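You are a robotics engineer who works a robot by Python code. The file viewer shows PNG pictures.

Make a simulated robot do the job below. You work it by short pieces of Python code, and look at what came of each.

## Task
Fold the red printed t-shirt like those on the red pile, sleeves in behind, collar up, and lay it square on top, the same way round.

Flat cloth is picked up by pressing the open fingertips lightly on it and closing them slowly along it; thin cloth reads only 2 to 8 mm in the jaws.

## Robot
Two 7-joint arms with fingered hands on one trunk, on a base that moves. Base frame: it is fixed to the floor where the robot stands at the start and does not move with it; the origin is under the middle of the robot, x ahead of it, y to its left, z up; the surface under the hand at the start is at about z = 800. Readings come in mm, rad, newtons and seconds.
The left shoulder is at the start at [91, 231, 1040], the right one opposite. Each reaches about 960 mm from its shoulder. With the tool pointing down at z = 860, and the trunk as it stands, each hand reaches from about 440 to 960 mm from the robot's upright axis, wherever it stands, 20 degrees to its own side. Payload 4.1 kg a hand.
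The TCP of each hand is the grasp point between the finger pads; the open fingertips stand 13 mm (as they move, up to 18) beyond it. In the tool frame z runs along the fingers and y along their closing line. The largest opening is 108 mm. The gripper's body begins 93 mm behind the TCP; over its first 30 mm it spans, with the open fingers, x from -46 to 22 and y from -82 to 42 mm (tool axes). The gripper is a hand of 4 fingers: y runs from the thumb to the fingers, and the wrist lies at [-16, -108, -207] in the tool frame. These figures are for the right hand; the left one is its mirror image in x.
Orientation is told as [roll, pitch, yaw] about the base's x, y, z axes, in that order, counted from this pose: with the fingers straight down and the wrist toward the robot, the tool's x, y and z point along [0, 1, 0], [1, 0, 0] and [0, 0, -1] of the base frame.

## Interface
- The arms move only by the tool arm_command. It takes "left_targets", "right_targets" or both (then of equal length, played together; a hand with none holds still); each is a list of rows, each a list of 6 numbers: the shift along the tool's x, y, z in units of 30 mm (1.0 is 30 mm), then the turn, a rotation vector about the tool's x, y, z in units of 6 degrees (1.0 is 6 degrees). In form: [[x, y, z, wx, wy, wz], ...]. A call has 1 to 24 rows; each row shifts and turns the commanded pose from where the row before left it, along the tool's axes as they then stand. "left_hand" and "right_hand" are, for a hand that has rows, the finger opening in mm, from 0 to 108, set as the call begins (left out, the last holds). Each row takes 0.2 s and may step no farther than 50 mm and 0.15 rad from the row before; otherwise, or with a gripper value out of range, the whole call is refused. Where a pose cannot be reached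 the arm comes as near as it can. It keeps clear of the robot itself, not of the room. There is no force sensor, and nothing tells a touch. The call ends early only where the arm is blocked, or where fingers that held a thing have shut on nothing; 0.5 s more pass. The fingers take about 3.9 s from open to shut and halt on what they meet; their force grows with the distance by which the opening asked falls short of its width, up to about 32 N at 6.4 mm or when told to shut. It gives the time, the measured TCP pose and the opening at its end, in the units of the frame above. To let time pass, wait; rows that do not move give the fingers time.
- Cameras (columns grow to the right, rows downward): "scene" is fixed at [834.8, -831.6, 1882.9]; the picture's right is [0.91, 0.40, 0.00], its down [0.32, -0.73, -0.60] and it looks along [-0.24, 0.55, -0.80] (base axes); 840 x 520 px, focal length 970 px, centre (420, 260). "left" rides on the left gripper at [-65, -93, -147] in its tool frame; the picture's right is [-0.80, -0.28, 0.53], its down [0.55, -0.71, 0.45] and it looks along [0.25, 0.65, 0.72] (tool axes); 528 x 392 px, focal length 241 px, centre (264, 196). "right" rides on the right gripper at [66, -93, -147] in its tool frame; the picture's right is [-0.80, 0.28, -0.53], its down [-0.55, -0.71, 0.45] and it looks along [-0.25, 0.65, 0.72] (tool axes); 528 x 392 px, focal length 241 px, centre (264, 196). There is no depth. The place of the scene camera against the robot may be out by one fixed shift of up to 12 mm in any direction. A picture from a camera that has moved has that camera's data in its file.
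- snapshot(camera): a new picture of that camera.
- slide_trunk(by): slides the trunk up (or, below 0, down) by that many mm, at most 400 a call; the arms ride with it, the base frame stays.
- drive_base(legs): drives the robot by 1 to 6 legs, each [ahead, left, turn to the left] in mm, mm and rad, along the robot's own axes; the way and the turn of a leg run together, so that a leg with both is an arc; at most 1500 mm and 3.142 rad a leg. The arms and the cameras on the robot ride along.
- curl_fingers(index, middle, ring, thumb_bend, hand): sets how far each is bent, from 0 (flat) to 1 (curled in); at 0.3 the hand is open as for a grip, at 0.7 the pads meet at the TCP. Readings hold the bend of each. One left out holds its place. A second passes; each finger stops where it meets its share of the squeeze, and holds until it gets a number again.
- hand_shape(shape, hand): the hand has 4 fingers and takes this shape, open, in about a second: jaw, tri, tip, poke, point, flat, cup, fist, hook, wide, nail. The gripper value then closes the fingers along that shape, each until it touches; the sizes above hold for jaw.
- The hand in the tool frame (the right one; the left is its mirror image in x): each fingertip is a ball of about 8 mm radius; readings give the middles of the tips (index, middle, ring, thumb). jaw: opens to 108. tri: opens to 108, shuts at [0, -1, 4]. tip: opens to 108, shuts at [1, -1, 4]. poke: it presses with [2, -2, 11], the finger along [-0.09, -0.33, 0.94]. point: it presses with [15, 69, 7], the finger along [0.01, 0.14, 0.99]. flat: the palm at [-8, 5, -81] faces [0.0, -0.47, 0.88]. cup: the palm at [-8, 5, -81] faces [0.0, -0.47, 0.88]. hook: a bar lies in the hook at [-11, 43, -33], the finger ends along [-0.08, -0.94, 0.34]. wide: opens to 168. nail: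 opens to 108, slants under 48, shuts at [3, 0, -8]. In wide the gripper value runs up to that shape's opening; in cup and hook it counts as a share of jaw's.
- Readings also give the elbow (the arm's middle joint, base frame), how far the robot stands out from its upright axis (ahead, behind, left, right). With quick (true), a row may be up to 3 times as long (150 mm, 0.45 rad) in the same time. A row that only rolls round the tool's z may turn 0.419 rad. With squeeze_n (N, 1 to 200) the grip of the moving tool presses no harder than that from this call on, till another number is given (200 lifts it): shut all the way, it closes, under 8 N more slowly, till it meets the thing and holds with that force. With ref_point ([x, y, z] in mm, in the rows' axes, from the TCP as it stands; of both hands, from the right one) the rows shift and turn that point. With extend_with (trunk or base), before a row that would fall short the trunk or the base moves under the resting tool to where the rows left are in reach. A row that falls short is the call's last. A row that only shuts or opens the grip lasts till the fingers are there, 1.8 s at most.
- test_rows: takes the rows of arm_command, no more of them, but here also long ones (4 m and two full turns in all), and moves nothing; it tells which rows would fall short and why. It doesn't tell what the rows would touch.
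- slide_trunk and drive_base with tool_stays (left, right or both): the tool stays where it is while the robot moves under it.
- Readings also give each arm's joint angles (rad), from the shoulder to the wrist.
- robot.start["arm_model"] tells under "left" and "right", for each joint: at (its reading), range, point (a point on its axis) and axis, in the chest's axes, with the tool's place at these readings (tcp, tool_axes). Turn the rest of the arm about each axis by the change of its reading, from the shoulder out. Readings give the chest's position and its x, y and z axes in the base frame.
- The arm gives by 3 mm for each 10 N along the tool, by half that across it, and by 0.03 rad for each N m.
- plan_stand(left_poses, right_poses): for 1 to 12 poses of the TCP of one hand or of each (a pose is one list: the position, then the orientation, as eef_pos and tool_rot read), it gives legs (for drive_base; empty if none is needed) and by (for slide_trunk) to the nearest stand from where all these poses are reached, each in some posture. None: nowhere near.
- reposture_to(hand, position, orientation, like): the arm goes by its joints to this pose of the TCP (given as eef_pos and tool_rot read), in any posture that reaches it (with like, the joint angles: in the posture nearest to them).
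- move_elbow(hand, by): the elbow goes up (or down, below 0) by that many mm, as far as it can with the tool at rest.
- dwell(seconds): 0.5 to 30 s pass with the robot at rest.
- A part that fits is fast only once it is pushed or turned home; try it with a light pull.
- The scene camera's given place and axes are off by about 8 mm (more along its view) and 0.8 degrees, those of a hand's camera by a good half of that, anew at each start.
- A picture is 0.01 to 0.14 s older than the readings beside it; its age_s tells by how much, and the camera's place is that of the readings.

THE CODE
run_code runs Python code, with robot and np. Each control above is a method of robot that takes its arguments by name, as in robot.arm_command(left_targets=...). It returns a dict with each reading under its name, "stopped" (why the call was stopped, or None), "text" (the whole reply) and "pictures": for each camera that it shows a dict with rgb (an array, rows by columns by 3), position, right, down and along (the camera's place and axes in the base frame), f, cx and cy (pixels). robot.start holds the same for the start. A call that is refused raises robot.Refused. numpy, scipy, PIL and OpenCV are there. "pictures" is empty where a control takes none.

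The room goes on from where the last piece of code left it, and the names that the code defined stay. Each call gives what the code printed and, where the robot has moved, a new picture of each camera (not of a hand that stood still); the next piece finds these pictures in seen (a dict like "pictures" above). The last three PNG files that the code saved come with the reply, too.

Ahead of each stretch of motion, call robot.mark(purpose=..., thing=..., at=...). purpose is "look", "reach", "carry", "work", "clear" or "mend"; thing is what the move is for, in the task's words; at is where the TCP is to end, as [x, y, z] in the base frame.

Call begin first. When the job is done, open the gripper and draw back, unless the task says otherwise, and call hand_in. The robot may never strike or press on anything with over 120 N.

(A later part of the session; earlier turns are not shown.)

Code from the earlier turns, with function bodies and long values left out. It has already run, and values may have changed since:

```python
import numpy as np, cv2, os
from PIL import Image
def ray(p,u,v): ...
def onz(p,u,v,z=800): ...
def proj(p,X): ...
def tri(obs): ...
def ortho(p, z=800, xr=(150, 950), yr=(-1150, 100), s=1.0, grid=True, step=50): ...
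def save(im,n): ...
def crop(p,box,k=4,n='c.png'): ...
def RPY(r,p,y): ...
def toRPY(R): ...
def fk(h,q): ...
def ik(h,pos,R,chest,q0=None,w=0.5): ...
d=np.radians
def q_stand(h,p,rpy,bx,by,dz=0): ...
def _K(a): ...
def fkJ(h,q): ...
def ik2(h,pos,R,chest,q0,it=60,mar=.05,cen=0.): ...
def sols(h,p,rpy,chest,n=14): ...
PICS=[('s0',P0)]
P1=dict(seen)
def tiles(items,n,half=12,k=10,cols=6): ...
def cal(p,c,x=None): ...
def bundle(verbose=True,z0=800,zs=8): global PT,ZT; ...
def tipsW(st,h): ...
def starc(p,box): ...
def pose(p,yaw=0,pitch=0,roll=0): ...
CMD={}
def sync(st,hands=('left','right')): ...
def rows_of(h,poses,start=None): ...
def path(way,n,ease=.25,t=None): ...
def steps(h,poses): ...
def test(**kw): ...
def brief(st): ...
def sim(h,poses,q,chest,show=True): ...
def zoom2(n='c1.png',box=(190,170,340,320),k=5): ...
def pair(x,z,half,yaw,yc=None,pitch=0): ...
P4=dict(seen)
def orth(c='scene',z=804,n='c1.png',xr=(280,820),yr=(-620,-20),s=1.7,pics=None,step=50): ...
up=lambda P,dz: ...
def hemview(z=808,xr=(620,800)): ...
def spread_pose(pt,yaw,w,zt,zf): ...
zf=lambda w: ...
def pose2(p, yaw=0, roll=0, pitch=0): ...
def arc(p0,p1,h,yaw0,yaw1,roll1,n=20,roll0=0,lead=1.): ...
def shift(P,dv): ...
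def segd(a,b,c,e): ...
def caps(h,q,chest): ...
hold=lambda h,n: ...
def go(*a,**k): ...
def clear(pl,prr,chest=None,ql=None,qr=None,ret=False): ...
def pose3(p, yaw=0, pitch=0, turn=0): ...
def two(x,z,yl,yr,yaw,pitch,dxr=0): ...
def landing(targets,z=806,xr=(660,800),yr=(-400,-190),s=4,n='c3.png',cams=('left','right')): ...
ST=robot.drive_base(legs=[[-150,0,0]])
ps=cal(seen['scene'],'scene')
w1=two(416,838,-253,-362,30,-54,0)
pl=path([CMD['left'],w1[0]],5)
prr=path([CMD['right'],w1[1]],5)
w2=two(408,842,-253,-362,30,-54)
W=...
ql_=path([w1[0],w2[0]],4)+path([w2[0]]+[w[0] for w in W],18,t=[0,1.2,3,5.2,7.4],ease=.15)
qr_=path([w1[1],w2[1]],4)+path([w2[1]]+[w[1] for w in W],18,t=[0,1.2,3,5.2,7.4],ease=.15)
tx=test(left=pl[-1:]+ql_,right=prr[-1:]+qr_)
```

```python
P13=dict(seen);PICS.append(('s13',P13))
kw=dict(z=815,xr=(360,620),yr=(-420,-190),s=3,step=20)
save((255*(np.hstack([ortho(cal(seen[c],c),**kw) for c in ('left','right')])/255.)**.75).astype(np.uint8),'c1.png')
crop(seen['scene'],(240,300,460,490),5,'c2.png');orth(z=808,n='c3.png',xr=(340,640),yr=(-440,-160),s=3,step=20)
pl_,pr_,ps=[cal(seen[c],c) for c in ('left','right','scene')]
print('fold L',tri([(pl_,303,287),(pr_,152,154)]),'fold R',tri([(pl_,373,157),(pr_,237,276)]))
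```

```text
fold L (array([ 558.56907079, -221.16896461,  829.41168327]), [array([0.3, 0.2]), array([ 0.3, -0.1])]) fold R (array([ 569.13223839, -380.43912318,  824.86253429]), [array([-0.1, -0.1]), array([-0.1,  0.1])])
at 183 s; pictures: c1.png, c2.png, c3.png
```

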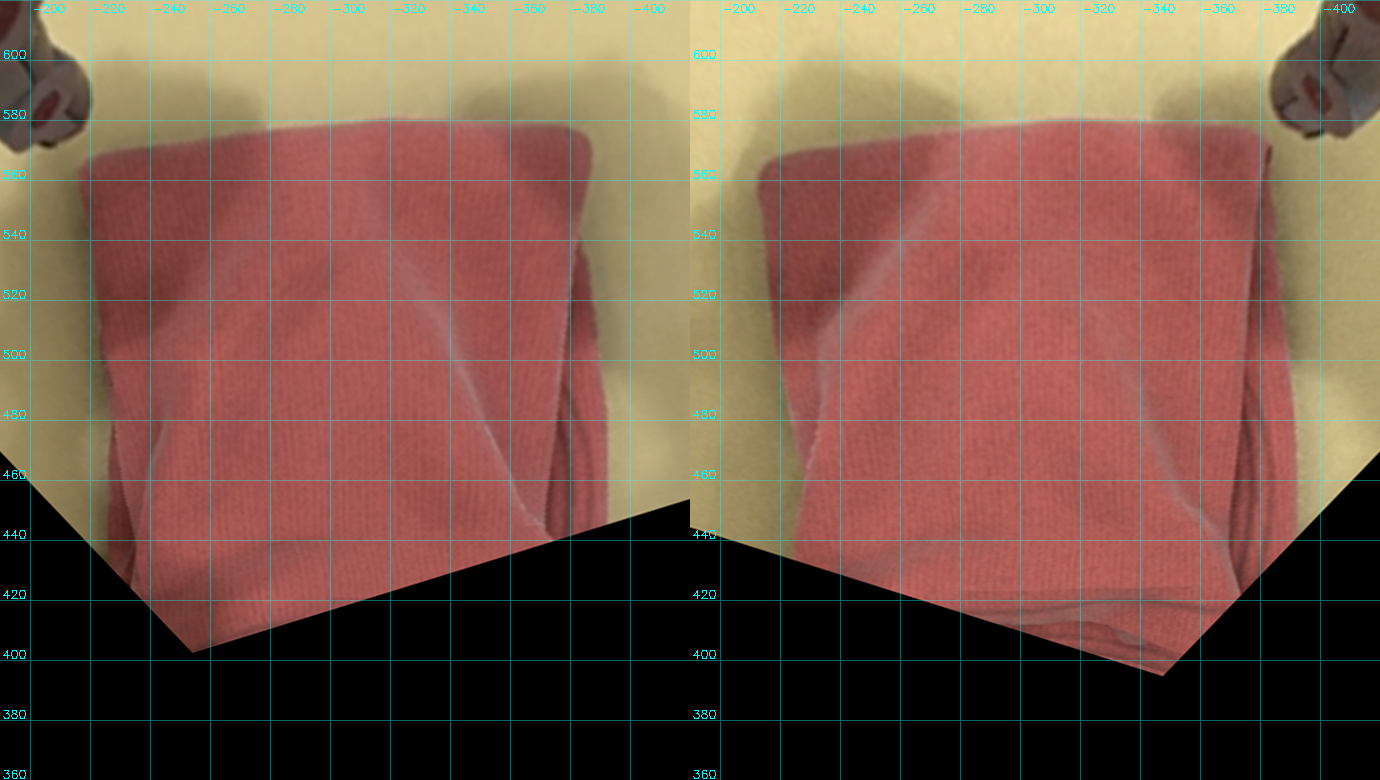

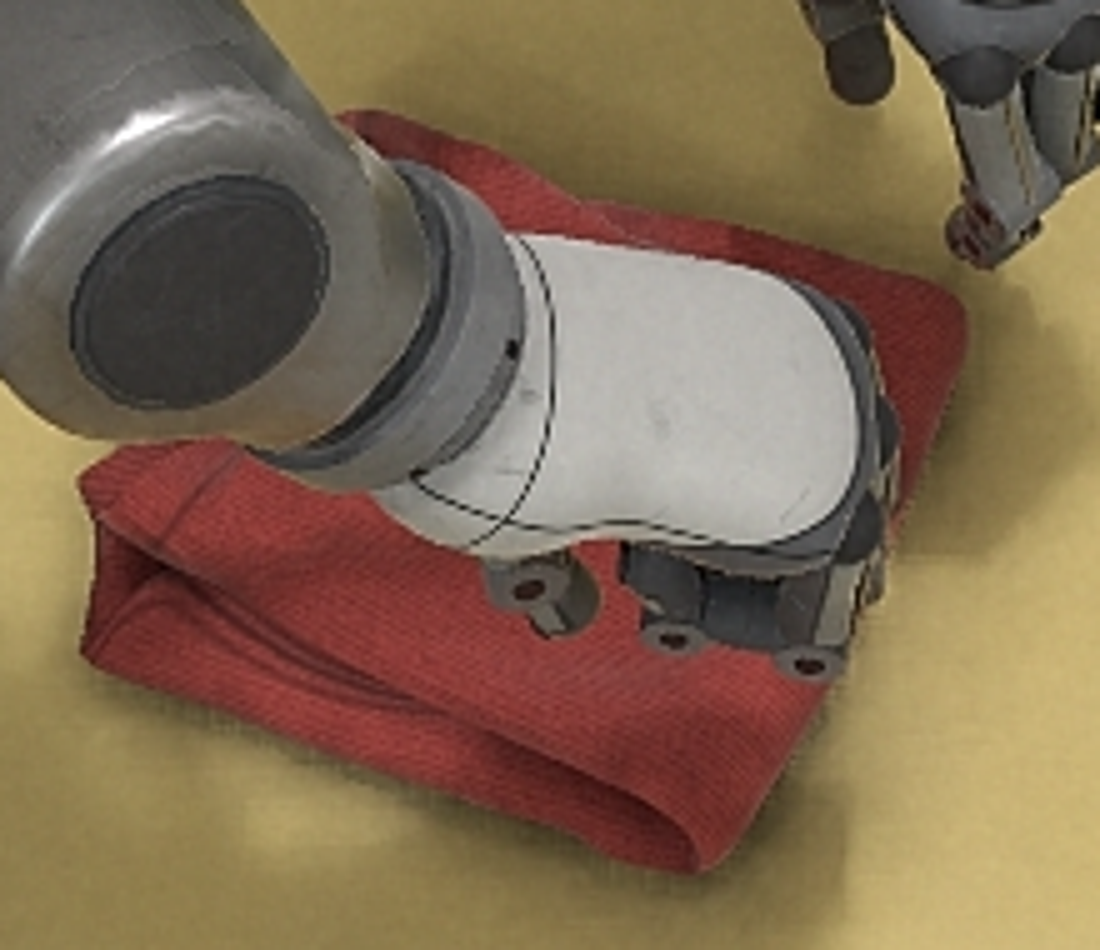

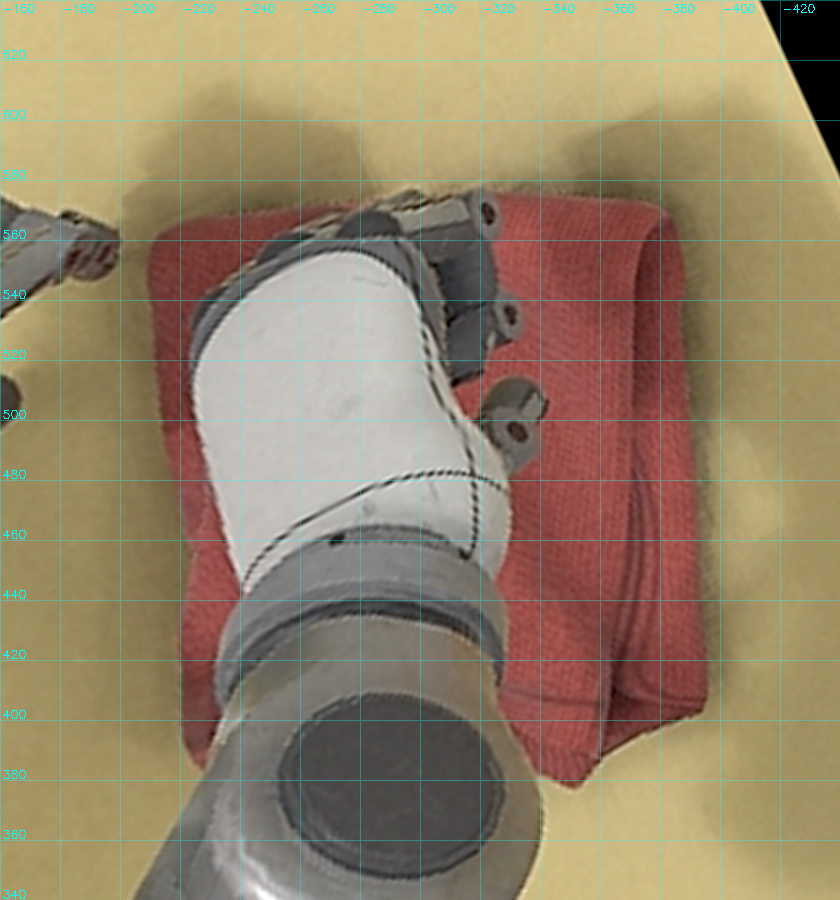

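```python
save(ortho(cal(P1['right'],'right'),z=0,xr=(-300,1300),yr=(-2200,-400),s=.6,step=100),'c1.png')
im=ortho(cal(P4['right'],'right'),z=853,xr=(300,560),yr=(-800,-560),s=3,step=20);im2=ortho(cal(P1['right'],'right'),z=853,xr=(300,560),yr=(-800,-560),s=3,step=20)
save((255*(np.hstack([im,im2])/255.)**.75).astype(np.uint8),'c2.png')
a,b=cal(P1['right'],'right'),cal(P4['right'],'right')
for nm,(p1,p4) in {'NL':((172,470),(462,552)),'FR':((1132,545),(898,468)),'colR':((1072,425),(858,360))}.items():
    print(nm,tri([(a,40+p1[0]/6,70+p1[1]/6),(b,150+p4[0]/5,240+p4[1]/5)]))
print(tri([(a,*starc(P1['right'],(130,138,176,175))),(b,*starc(P4['right'],(272,328,301,362)))]))
```

```text
NL (array([ 345.74961788, -589.68364158,  853.05390494]), [array([ 0.3, -0.2]), array([-0.2,  0.2])])
FR (array([ 486.98595713, -770.99454681,  858.19892239]), [array([-0.4,  0.3]), array([ 0.3, -0.2])])
colR (array([ 518.83295103, -735.60962164,  854.64771097]), [array([-0.2,  0.1]), array([ 0.2, -0.1])])
(array([ 403.98142876, -672.42760249,  855.65022398]), [array([-0.,  0.]), array([ 0., -0.])])
at 183 s; pictures: c1.png, c2.png
```

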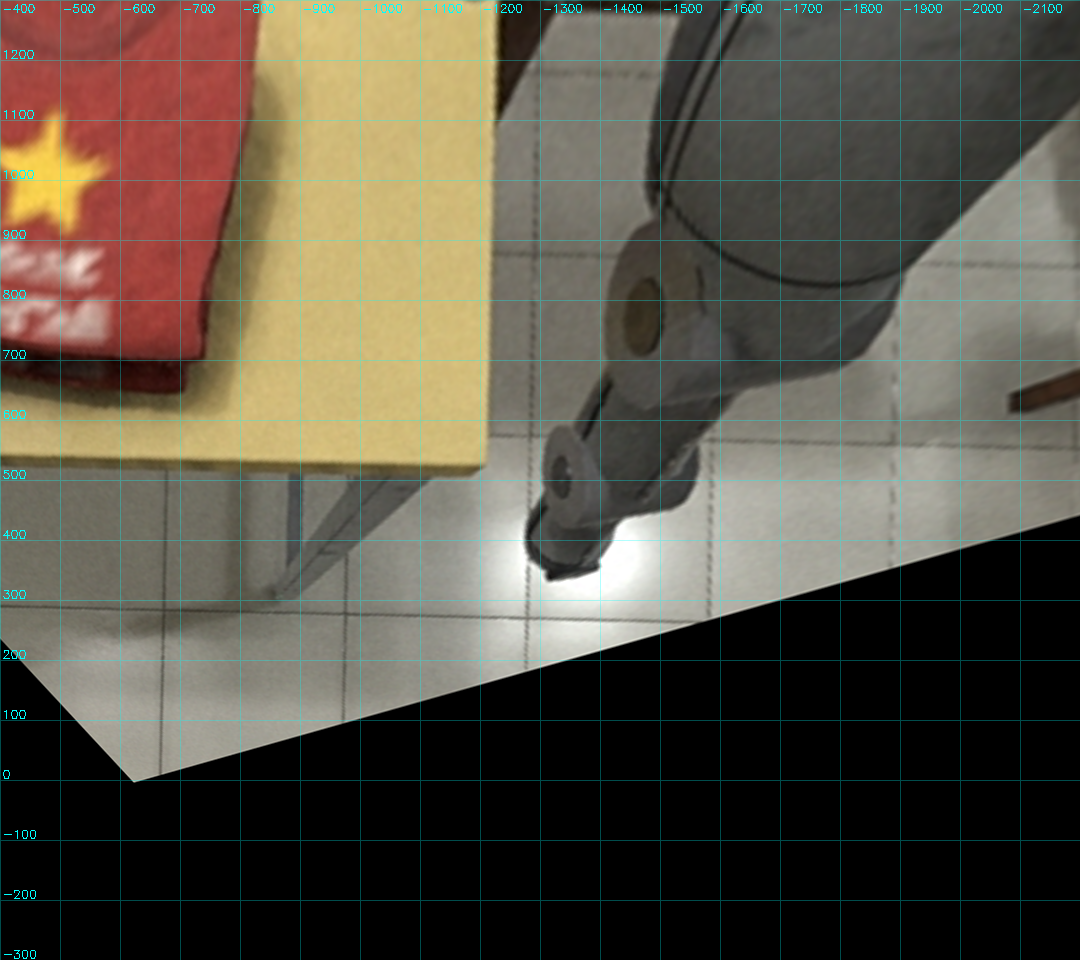

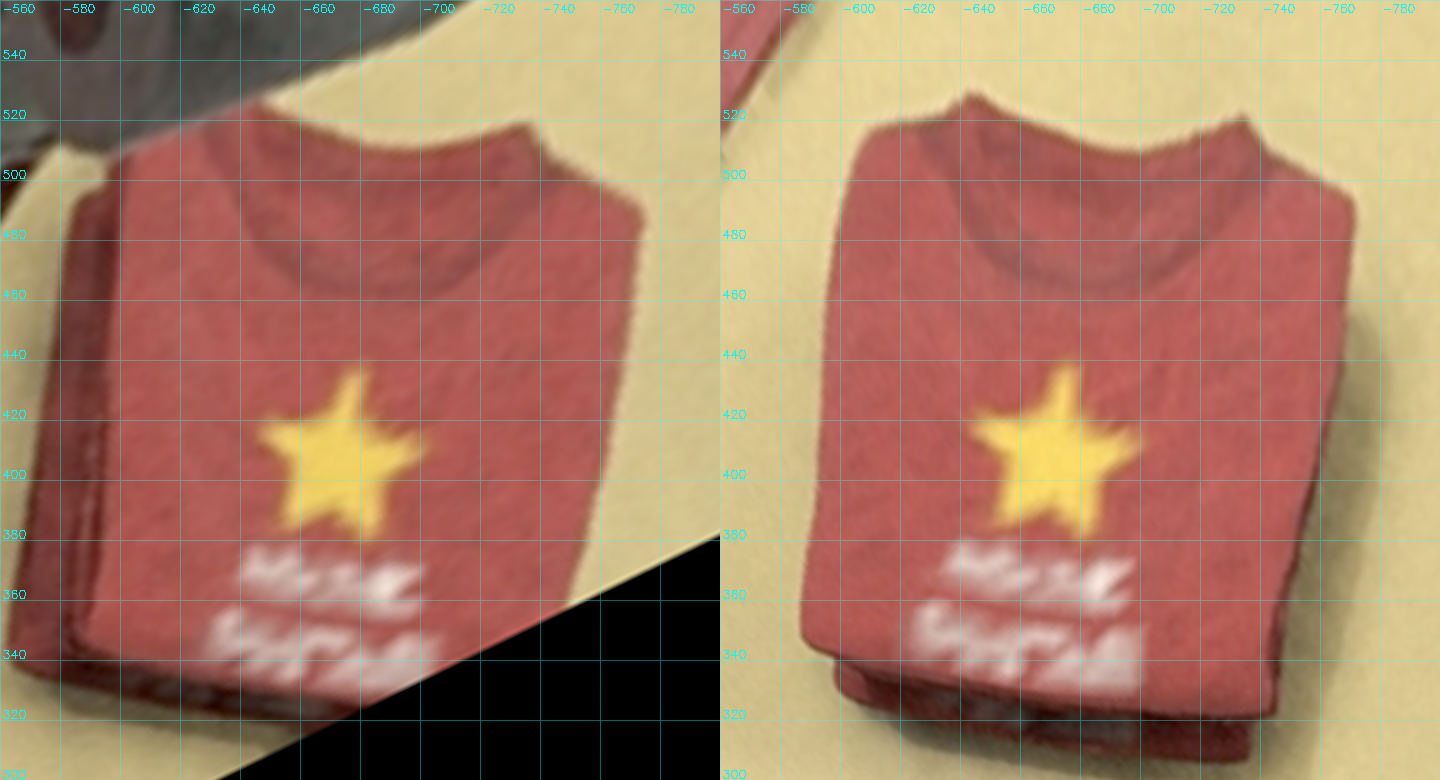

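```python
FL=pose((561,-244,818.5),-30,14);FR=pose((565,-357,818.5),30,14)
FL1=pose((556,-241,813.5),-30,11);FR1=pose((560,-360,813.5),30,11)
pl=path([CMD['left'],up(FL,28),FL],9);prr=path([CMD['right'],up(FR,28),FR],9)
clear(pl[::2]+[FL1],prr[::2]+[FR1]);tx=test(left=pl+[FL1],right=prr+[FR1]);print(tx)
if tx.startswith('every'):
    robot.mark(purpose="reach",thing="folded red printed t-shirt",at=[565,-357,818])
    go(pl,prr)
    go(hold('left',1)+path([FL,FL1],5,ease=0)+[FL1]*3,hold('right',1)+path([FR,FR1],5,ease=0)+[FR1]*3,0,0);print(ST['left_fingertips'],ST['right_fingertips'])
```

```text
50:fing/fing 36:cam/cam 16:cam/cam 4:cam/cam 4:cam/cam 19:cam/cam | lowest (879, 'Lhand') | pile (124, 'Relb') | elbows z (1073, 1115) (1030, 1054)
every row is in reach
left fingertips at the last pose, as now bent (base frame): [[577.0, -253.0, 805.0], [566.0, -235.0, 865.0], [573.0, -219.0, 875.0], [535.0, -226.0, 816.0]]
right fingertips at the last pose, as now bent (base frame): [[580.0, -349.0, 804.0], [569.0, -365.0, 864.0], [577.0, -382.0, 874.0], [538.0, -375.0, 815.0]]
t 185.6 stopped None trunk [-226.3, -307.0, 1014.3]
left [ 561.2 -243.9  819.5] err [0.2 0.1 1. ] rpy [ -0.2  13.9 -29.9] w 35.3 tipz [801.8 861.1 871.8 814.9] q [ 1.5   0.56 -1.26  1.18  1.42 -1.2   0.41]
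right [ 565.5 -356.7  819.6] err [0.5 0.3 1.1] rpy [ 0.1 13.7 30.1] w 34.9 tipz [801.6 862.4 871.7 814.2] q [ 1.62  0.55 -1.5   1.14  1.61 -1.06  0.42]
t 189.5 stopped None trunk [-226.9, -307.1, 1013.9]
left [ 556.3 -242.3  817.7] err [ 0.3 -1.3  4.2] rpy [  0.1  11.  -30. ] w 0.0 tipz [804.2 871.5 880.4 808.3] q [ 1.48  0.61 -1.28  1.28  1.38 -1.14  0.48]
right [ 560.4 -358.9  816.7] err [0.4 1.1 3.2] rpy [-0.2 10.8 30.1] w 0.0 tipz [802.5 871.6 879.2 806.3] q [ 1.61  0.61 -1.51  1.25  1.54 -1.    0.49]
[[-1.2, 5.2, 4.6], [9.7, -1.4, -62.7], [26.9, -4.1, -71.2], [-0.7, -12.5, 3.9]] [[2.1, 6.8, 5.0], [-9.7, -3.2, -63.4], [-26.1, -3.7, -71.0], [1.1, -10.6, 4.5]]
at 189 s; pictures: scene, right, left
```

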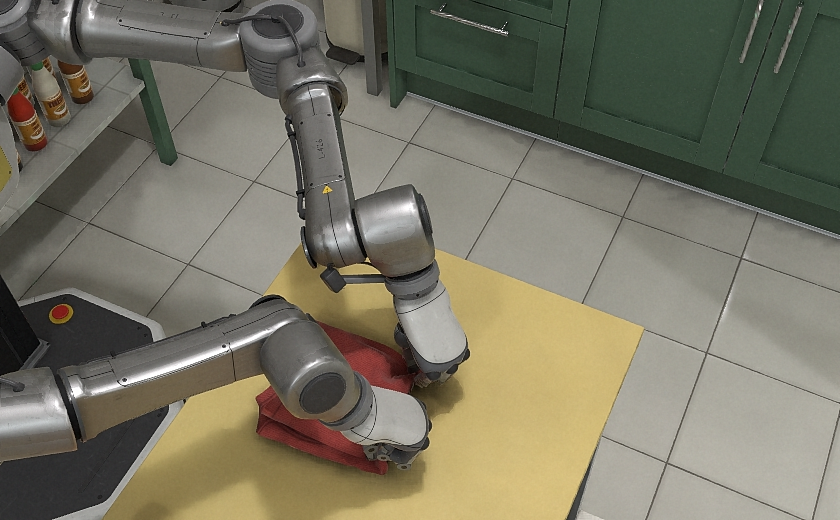

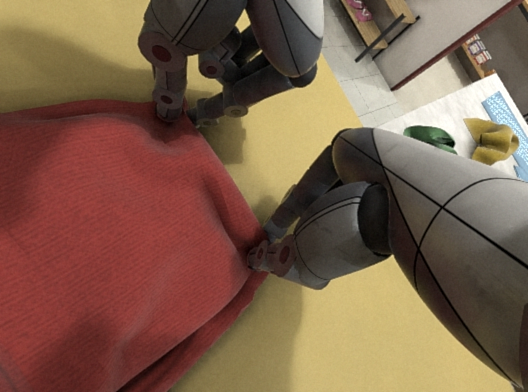

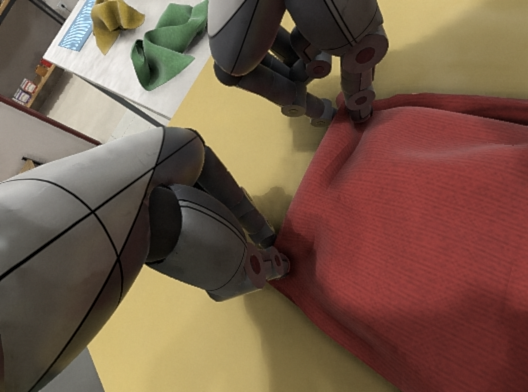

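```python
zoom2('c1.png',box=(130,70,310,300),k=4)
a=np.array(Image.fromarray(seen['left']['rgb']).crop((300,75,390,150)).resize((810,675),Image.BICUBIC));b=np.array(Image.fromarray(seen['right']['rgb']).crop((138,75,228,150)).resize((810,675),Image.BICUBIC))
save((255*(np.hstack([a,b])/255.)**.55).astype(np.uint8),'c2.png');crop(seen['scene'],(330,350,470,490),6,'c3.png')
```

```text
at 189 s; pictures: c1.png, c2.png, c3.png
```

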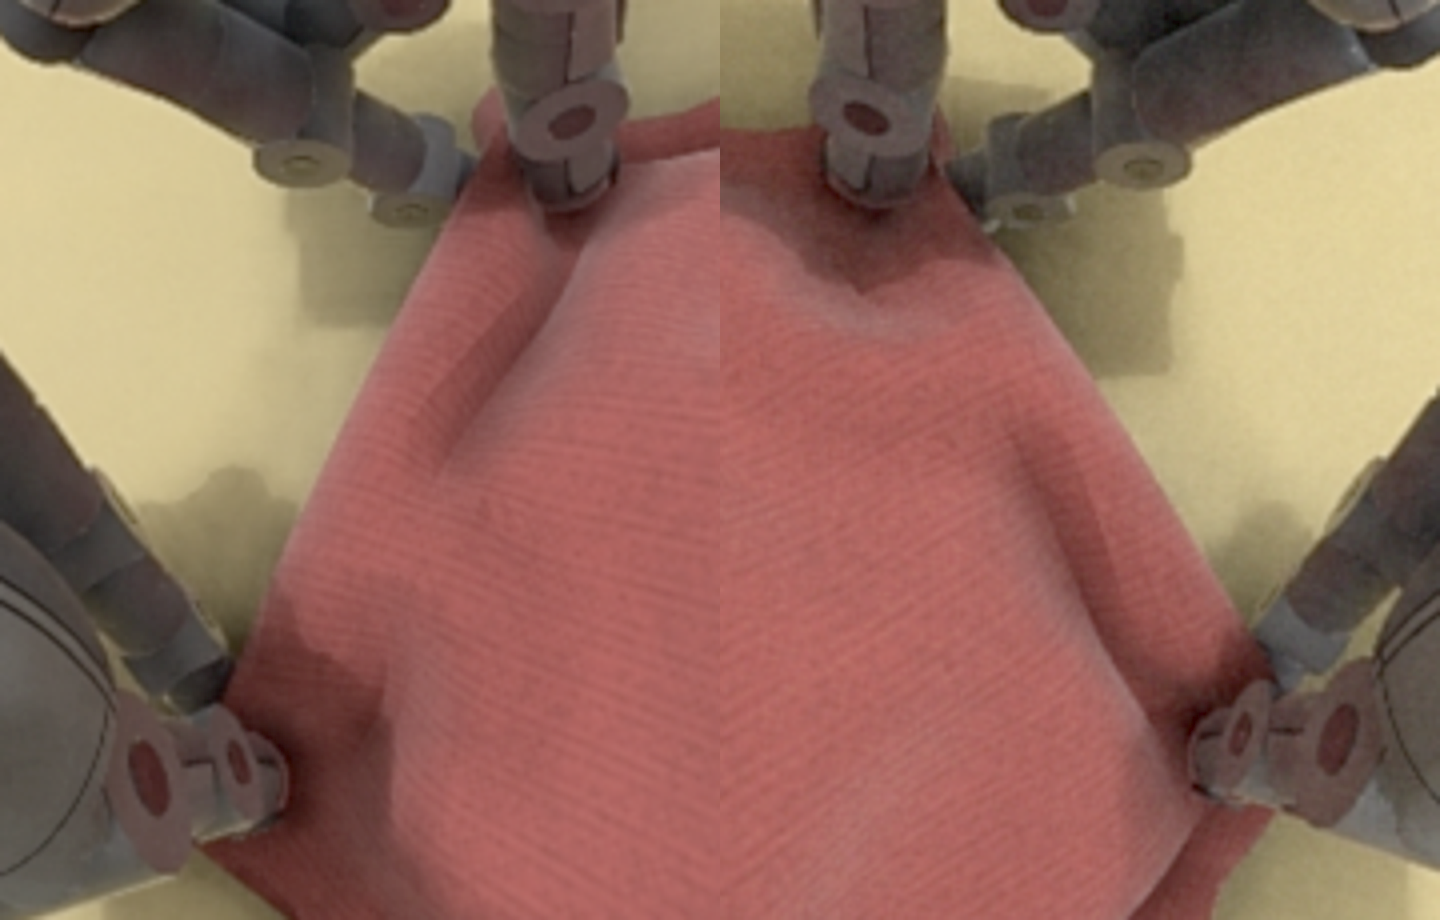

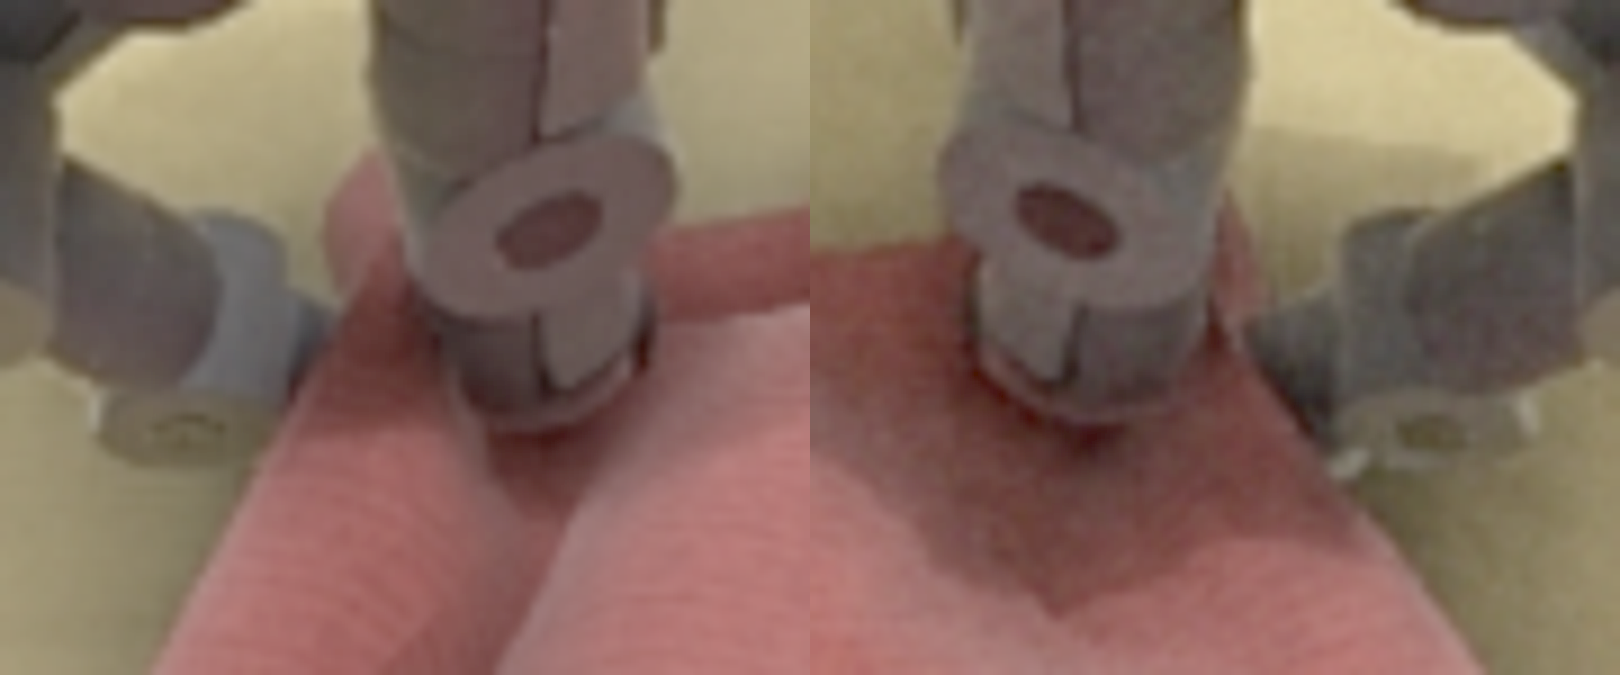

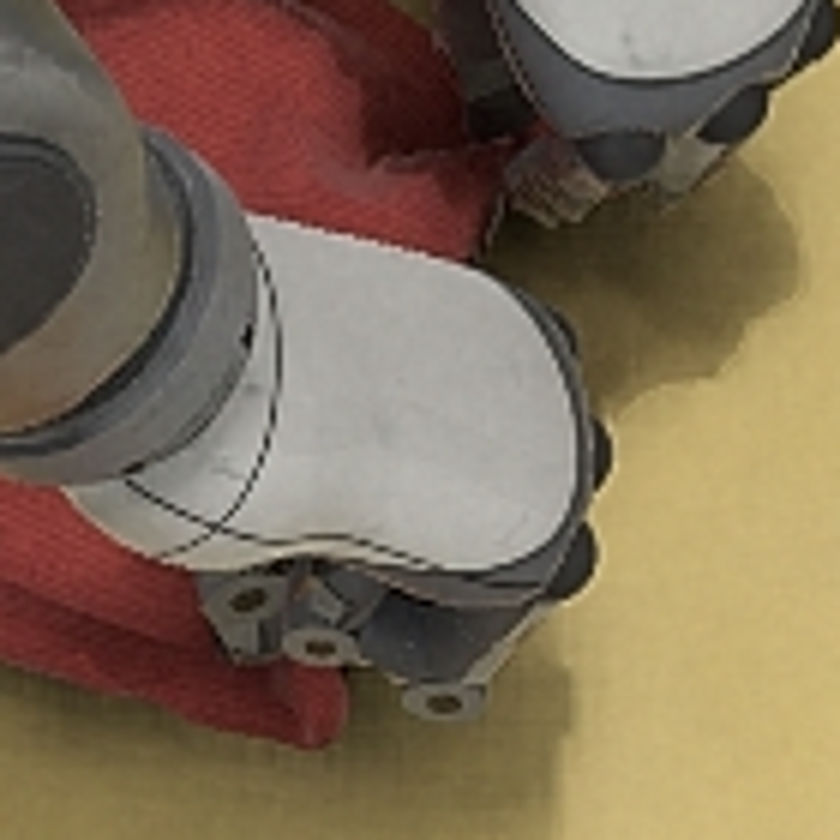

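```python
robot.mark(purpose="carry",thing="folded red printed t-shirt",at=[535,-360,920])
pl=path([FL1,pose((553,-241,850),-30,7),pose3((531,-241,920),-30,0)],9);prr=path([FR1,pose((557,-360,850),30,7),pose3((535,-360,920),30,0)],9)
go(pl,prr);print(ST['left_fingertips'],ST['right_fingertips'])
```

```text
t 191.8 stopped None trunk [-226.4, -307.1, 1013.7]
left [ 531.6 -241.4  920.5] err [ 0.6 -0.4  0.5] rpy [  0.1   0.  -30.1] w 0.0 tipz [907.3 975.2 983.8 908.4] q [ 1.53  0.8  -1.2   1.58  1.3  -1.12  0.65]
right [ 535.1 -359.8  920. ] err [0.1 0.2 0. ] rpy [ 0.  -0.2 30.1] w 0.0 tipz [907.  975.4 983.  907.9] q [ 1.7   0.81 -1.47  1.57  1.42 -0.94  0.7 ]
[[-2.1, 5.3, 5.2], [9.7, -1.4, -62.7], [26.9, -4.1, -71.2], [-1.6, -11.7, 4.1]] [[2.1, 6.8, 5.0], [-9.7, -3.2, -63.4], [-26.1, -3.7, -71.0], [1.2, -10.6, 4.1]]
at 192 s; pictures: scene, right, left
```

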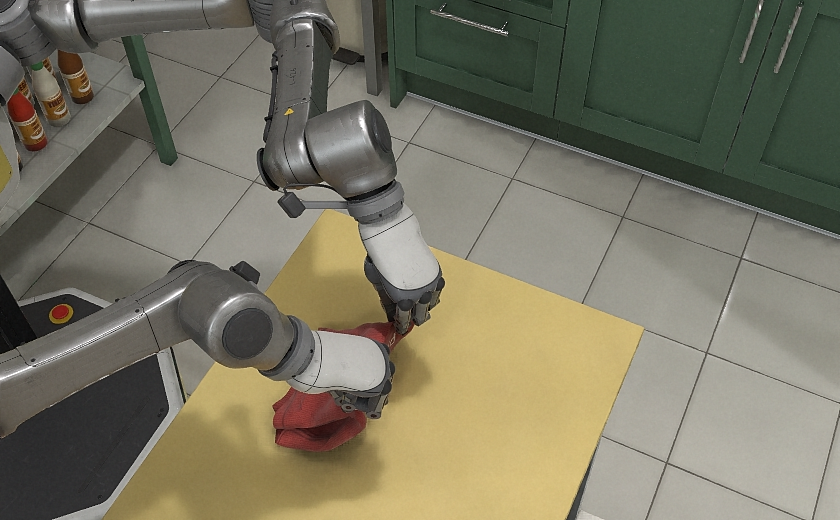

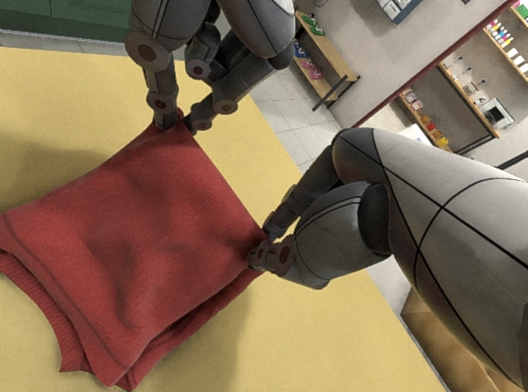

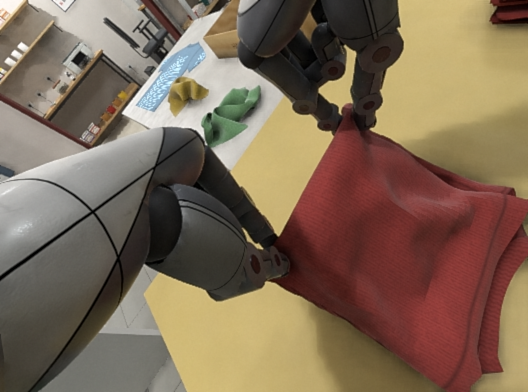

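```python
TH=-7.5;AX=np.array([np.cos(d(TH)),np.sin(d(TH)),0]);LAT=np.array([-np.sin(d(TH)),np.cos(d(TH)),0]);NE=np.array([333,-666,0.])
def onp(s,z,pitch,v=0,half=59.3,th=0,yaw=30):
    a=d(TH+th);lat=np.array([-np.sin(a),np.cos(a),0]);c=NE+AX*s+LAT*v+[0,0,z]
    return pose3(c+lat*half,-yaw,pitch,TH+th),pose3(c-lat*half,yaw,pitch,TH+th)
W=[onp(200,1090,0),onp(180,1040,-5),onp(100,960,-20),onp(20,890,-35),onp(0,895,-35),onp(-10,940,-20)]
for cz in (1184,1230):
    print(cz)
    for h,i in (('left',0),('right',1)): sim(h,[w[i] for w in W],ST[h+'_joint angles'],[-226,-640,cz])
    clear([w[0] for w in W],[w[1] for w in W],chest=[-226,-640,cz])
robot.mark(purpose="carry",thing="folded red printed t-shirt",at=[535,-360,1090])
ST=robot.slide_trunk(by=170);print(ST['stopped']);sync(ST);brief(ST)
```

```text
1184
left 0.92j6 0.88j4 0.50j4 0.38j4 0.32j4 0.18j4 [ 0.91  0.8  -1.22  2.33  0.23 -1.26  1.03]
right 0.84j4 0.68j4 0.36j4 0.29j4 0.24j4 0.09j4 [ 0.82  0.81 -1.19  2.42  0.12 -1.52  1.16]
44:fing/fing 44:fing/fing 44:fing/fing 44:fing/fing 44:fing/fing 44:fing/fing | lowest (893, 'Lwrist') | pile (80, 'Lhand') | elbows z (1243, 1299) (1069, 1108)
1230
left 0.97j6 0.88j4 0.55j4 0.48j4 0.42j4 0.25j4 [ 0.79  0.76 -1.21  2.26  0.12 -1.2   0.98]
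right 0.82j4 0.69j4 0.42j4 0.40j4 0.35j4 0.17j4 [ 0.69  0.76 -1.18  2.34  0.   -1.45  1.1 ]
44:fing/fing 44:fing/fing 44:fing/fing 44:fing/fing 44:fing/fing 44:fing/fing | lowest (894, 'Lwrist') | pile (80, 'Lhand') | elbows z (1263, 1322) (1074, 1111)
None
t 194.9 stopped None trunk [-225.1, -307.0, 1184.8]
left [ 532.  -241.2 1089.5] err [0. 0. 0.] rpy [  0.1   0.1 -30.1] w 0.0 tipz [1076.3 1144.2 1152.8 1077.4] q [ 1.52  0.8  -1.2   1.59  1.29 -1.12  0.65]
right [ 535.9 -359.7 1088.6] err [0. 0. 0.] rpy [ 0.1 -0.1 30.1] w 0.0 tipz [1075.6 1144.  1151.5 1076.5] q [ 1.7   0.81 -1.48  1.57  1.42 -0.93  0.71]
at 195 s; pictures: scene, right, left
```

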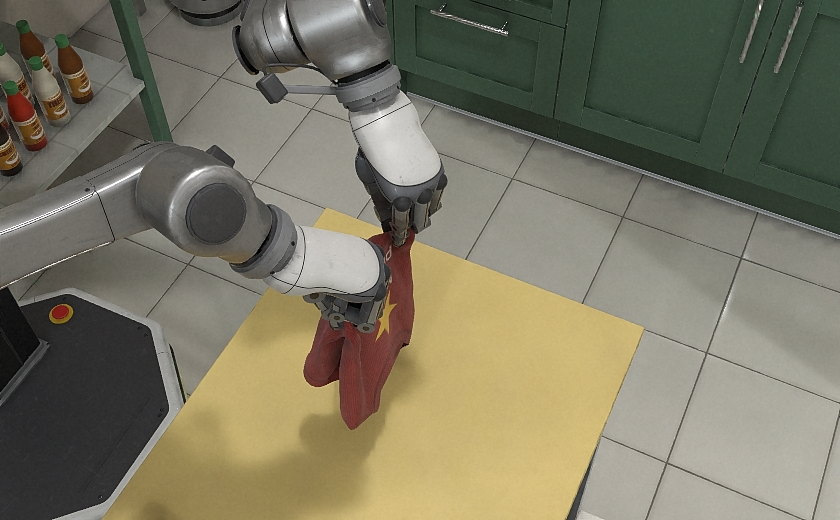

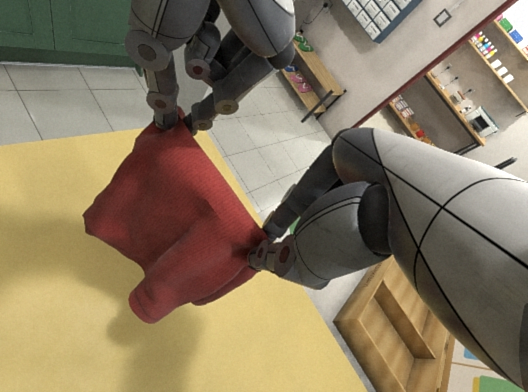

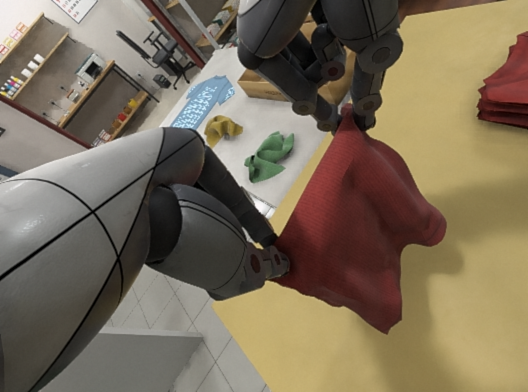

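```python
P14=dict(seen);PICS.append(('s14',P14))
im=Image.fromarray(seen['scene']['rgb']).crop((280,220,450,450)).resize((850,1150),Image.BICUBIC);save((255*(np.array(im)/255.)**.7).astype(np.uint8),'c1.png')
zoom2('c2.png',box=(65,100,285,345),k=4)
pl_,pr_,ps=[cal(seen[c],c) for c in ('left','right','scene')]
print('hemR',tri([(pl_,441,230),(pr_,143,315)]),'hemL',tri([(pl_,388,333),(pr_,84,230)]))
for z in (900,920): print(onz(ps,352,429,z).round(),onz(ps,315,385,z).round(),onz(ps,376,411,z).round())
```

```text
hemR (array([ 471.72306728, -356.17723077,  934.86683091]), [array([-1.3, -0.7]), array([-1.3,  0.8])]) hemL (array([ 472.13460936, -231.72289512,  887.32403211]), [array([1.5, 1.1]), array([ 1.6, -0.6])])
[ 538. -384.  900.] [ 473. -350.  900.] [ 553. -352.  900.]
[ 544. -392.  920.] [ 480. -360.  920.] [ 558. -361.  920.]
at 195 s; pictures: c1.png, c2.png
```

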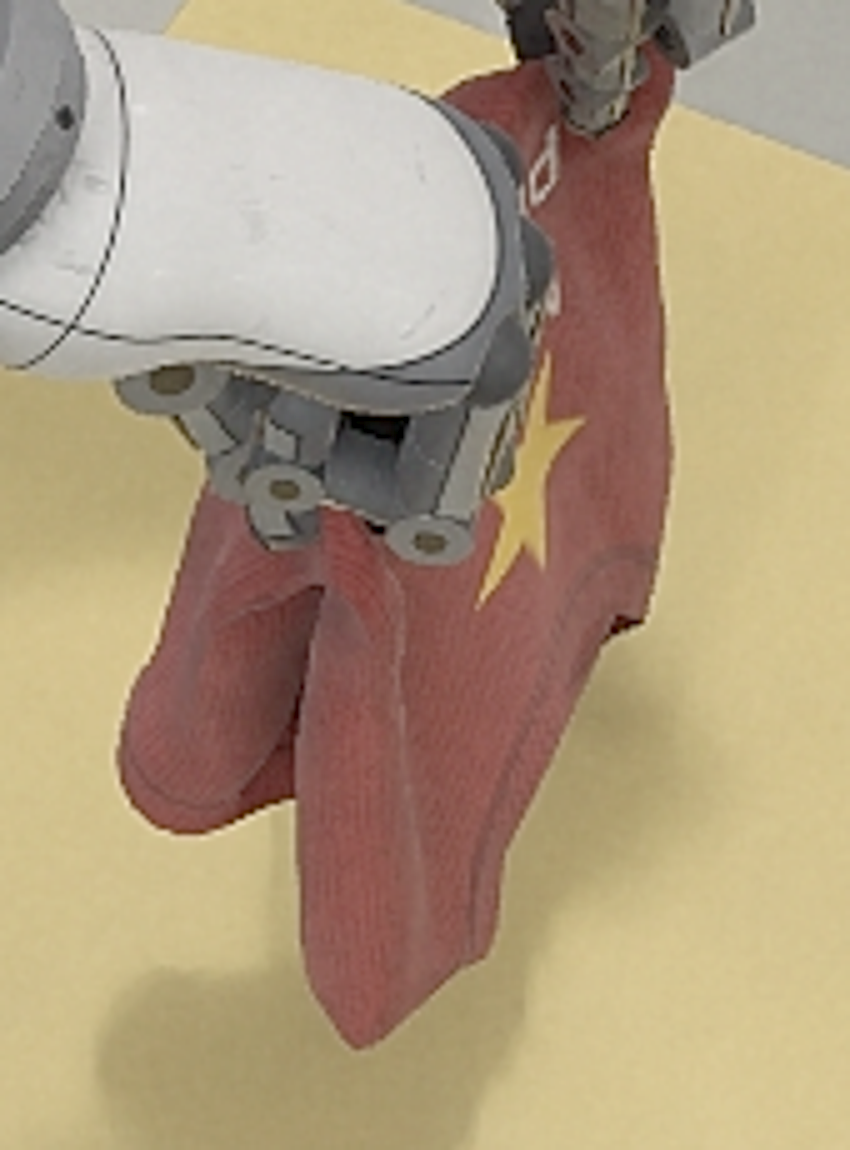

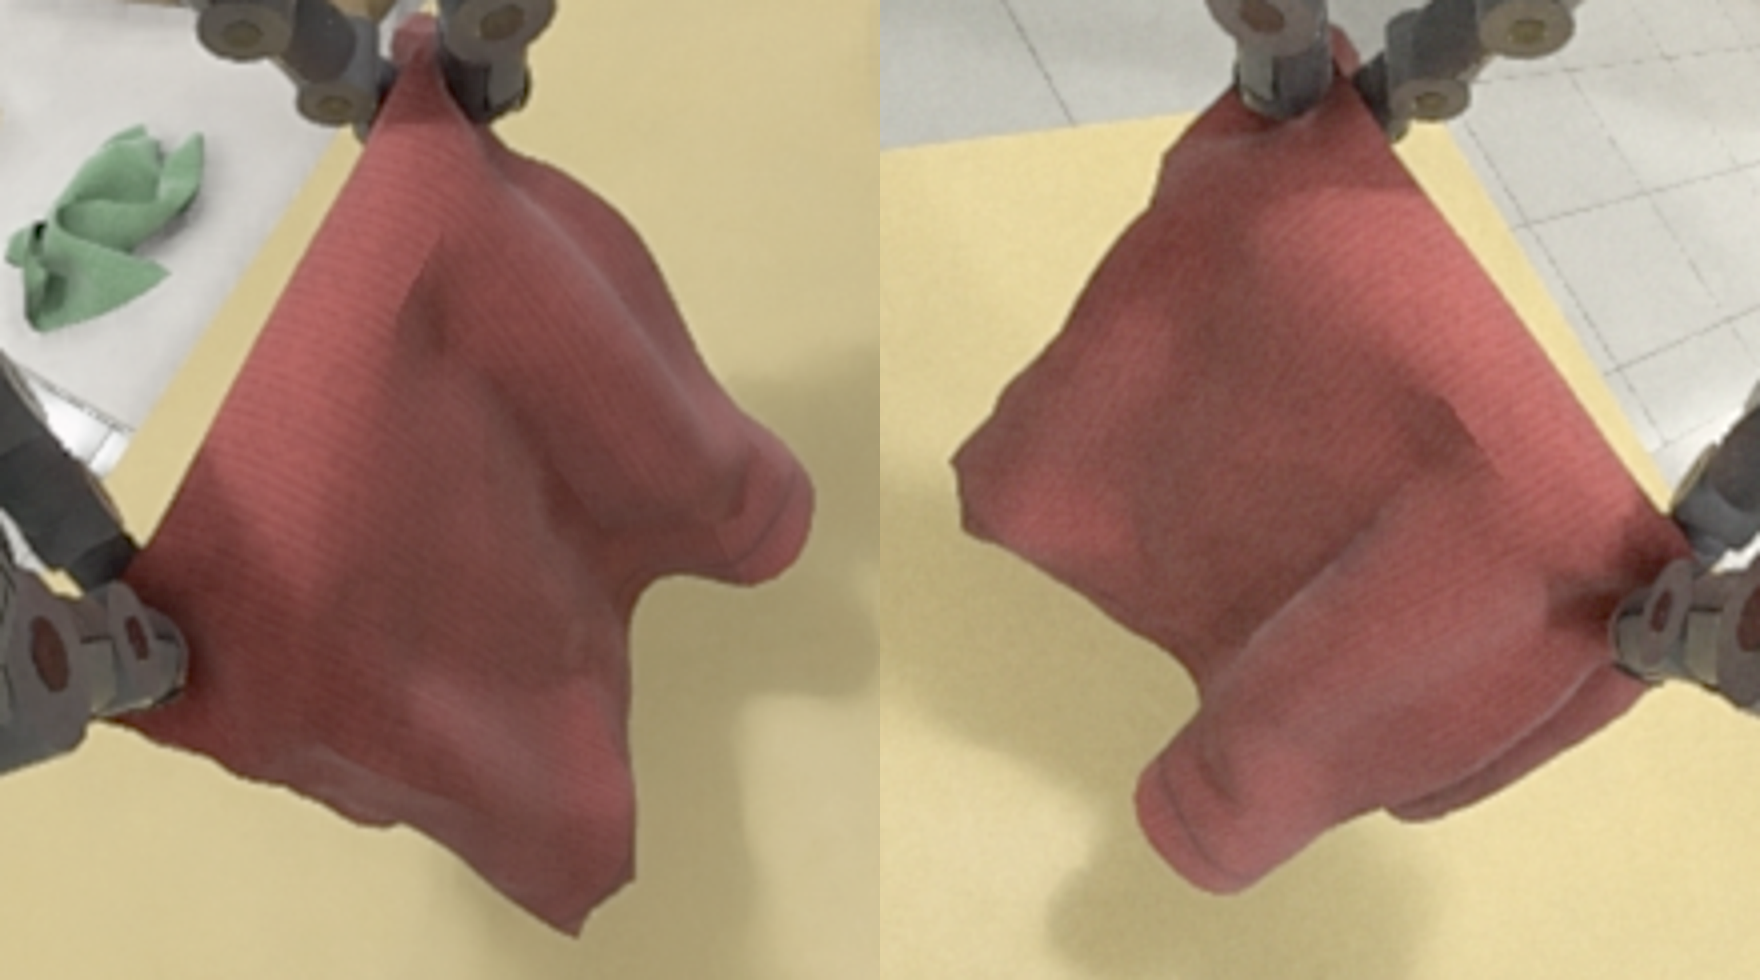

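```python
robot.mark(purpose="carry",thing="folded red printed t-shirt",at=[612,-763,1008])
ST=robot.drive_base(legs=[[0,-355,0]]);print(ST['robot x, y, heading'],ST['stopped']);sync(ST);brief(ST)
if not ST['stopped']:
    W=[onp(270,1075,0),onp(295,1010,0)]
    pl=path([CMD['left']]+[w[0] for w in W],10);prr=path([CMD['right']]+[w[1] for w in W],10)
    clear(pl[1::2],prr[1::2]);tx=test(left=pl,right=prr);print(tx)
    if tx.startswith('every'): go(pl,prr)
```

```text
[-233.3, -659.2, 0.003] None
t 198.2 stopped None trunk [-225.1, -660.3, 1184.8]
left [ 531.7 -594.2 1090.4] err [0. 0. 0.] rpy [  0.1   0.1 -30. ] w 0.0 tipz [1077.2 1145.1 1153.7 1078.3] q [ 1.52  0.8  -1.2   1.59  1.29 -1.12  0.65]
right [ 535.8 -712.8 1089.7] err [0. 0. 0.] rpy [ 0.1 -0.1 30.1] w 0.0 tipz [1076.7 1145.1 1152.6 1077.6] q [ 1.7   0.81 -1.48  1.57  1.42 -0.93  0.71]
44:fing/fing 45:fing/fing 44:fing/fing 44:fing/fing 44:fing/fing | lowest (1077, 'Lhand') | pile (231, 'Rhand') | elbows z (1243, 1293) (1198, 1228)
every row is in reach
left fingertips at the last pose, as now bent (base frame): [[636.0, -651.0, 1005.0], [637.0, -638.0, 1073.0], [646.0, -622.0, 1081.0], [624.0, -640.0, 1006.0]]
right fingertips at the last pose, as now bent (base frame): [[623.0, -759.0, 1005.0], [618.0, -773.0, 1073.0], [624.0, -790.0, 1081.0], [608.0, -767.0, 1006.0]]
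t 201.6 stopped None trunk [-224.5, -660.9, 1184.6]
left [ 632.9 -646.  1010.4] err [-0.3 -0.3  0.4] rpy [  0.2   0.1 -37.4] w 0.0 tipz [ 997.  1065.1 1073.7  998.3] q [ 1.52  0.41 -1.18  0.88  1.42 -0.98  0.12]
right [ 617.8 -763.2 1009.6] err [ 0.1  0.1 -0.4] rpy [-0.1  0.2 22.6] w 0.0 tipz [ 996.6 1065.  1072.7  997.5] q [ 1.58  0.69 -1.51  1.23  1.41 -0.84  0.6 ]
at 202 s; pictures: scene, right, left
```

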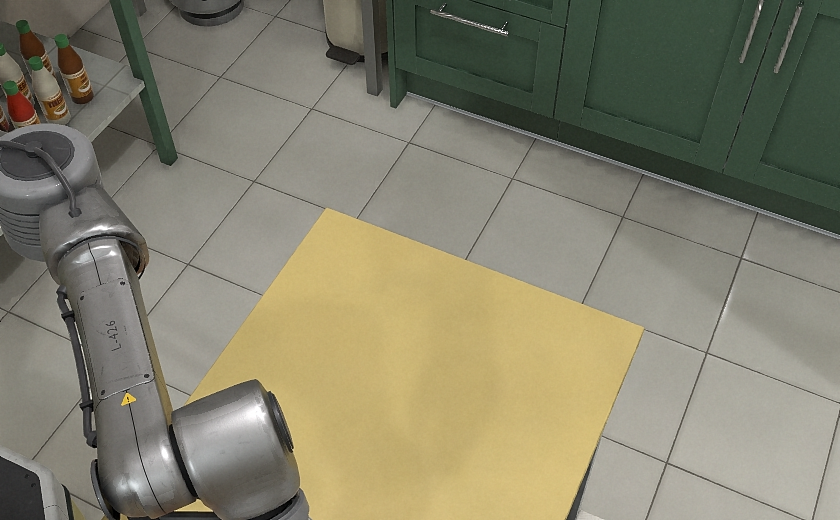

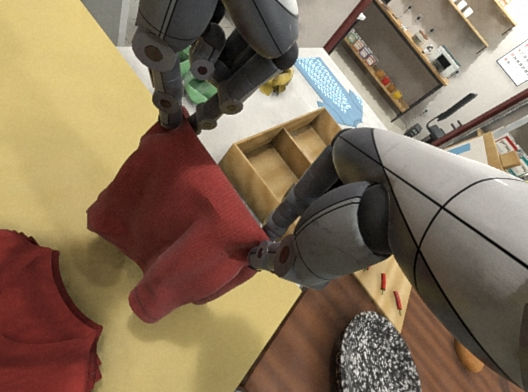

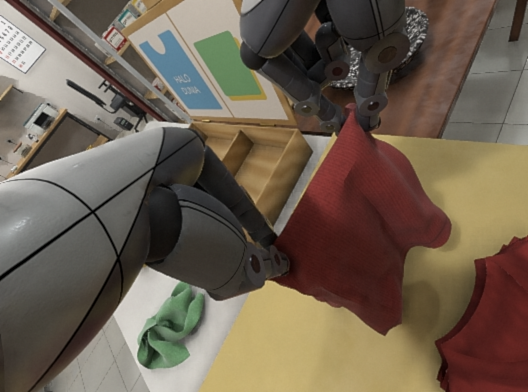

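```python
P15=dict(seen);PICS.append(('s15',P15))
kw=dict(z=850,xr=(420,660),yr=(-820,-560),s=2.6,step=20)
save((255*(np.hstack([ortho(cal(seen[c],c),**kw) for c in ('left','right')])/255.)**.75).astype(np.uint8),'c1.png')
W=[onp(262,984,-3),onp(200,978,-10),onp(130,968,-20)]
pl=path([CMD['left']]+[w[0] for w in W],14);prr=path([CMD['right']]+[w[1] for w in W],14)
clear(pl[1::2],prr[1::2]);tx=test(left=pl,right=prr);print(tx,steps('left',pl))
robot.mark(purpose="carry",thing="folded red printed t-shirt",at=W[-1][1][0].round().tolist())
if tx.startswith('every'): go(pl,prr)
```

```text
44:fing/fing 44:fing/fing 44:fing/fing 44:fing/fing 44:fing/fing 44:fing/fing 44:fing/fing | lowest (1021, 'Lelb') | pile (169, 'Lhand') | elbows z (1187, 1236) (1106, 1165)
every row is in reach
left fingertips at the last pose, as now bent (base frame): [[475.0, -630.0, 965.0], [452.0, -613.0, 1028.0], [458.0, -597.0, 1038.0], [462.0, -619.0, 961.0]]
right fingertips at the last pose, as now bent (base frame): [[461.0, -738.0, 965.0], [433.0, -749.0, 1027.0], [436.0, -766.0, 1038.0], [446.0, -746.0, 961.0]] (np.float64(16.0), np.float64(0.036))
t 205.6 stopped None trunk [-225.9, -660.7, 1185.2]
left [ 467.4 -623.8  968.3] err [-2.2  0.4  0.3] rpy [ 10.2 -17.2 -38.9] w 0.0 tipz [ 957.2 1020.5 1030.6  954.7] q [ 1.13  0.81 -1.23  1.96  0.47 -0.96  0.94]
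right [ 454.  -742.3  967.6] err [-0.1 -0.5 -0.4] rpy [-10.4 -17.2  24.2] w 0.0 tipz [ 957.4 1019.9 1029.7  953.1] q [ 1.33  0.93 -1.54  2.06  0.35 -1.08  1.41]
at 206 s; pictures: scene, right, left, c1.png
```

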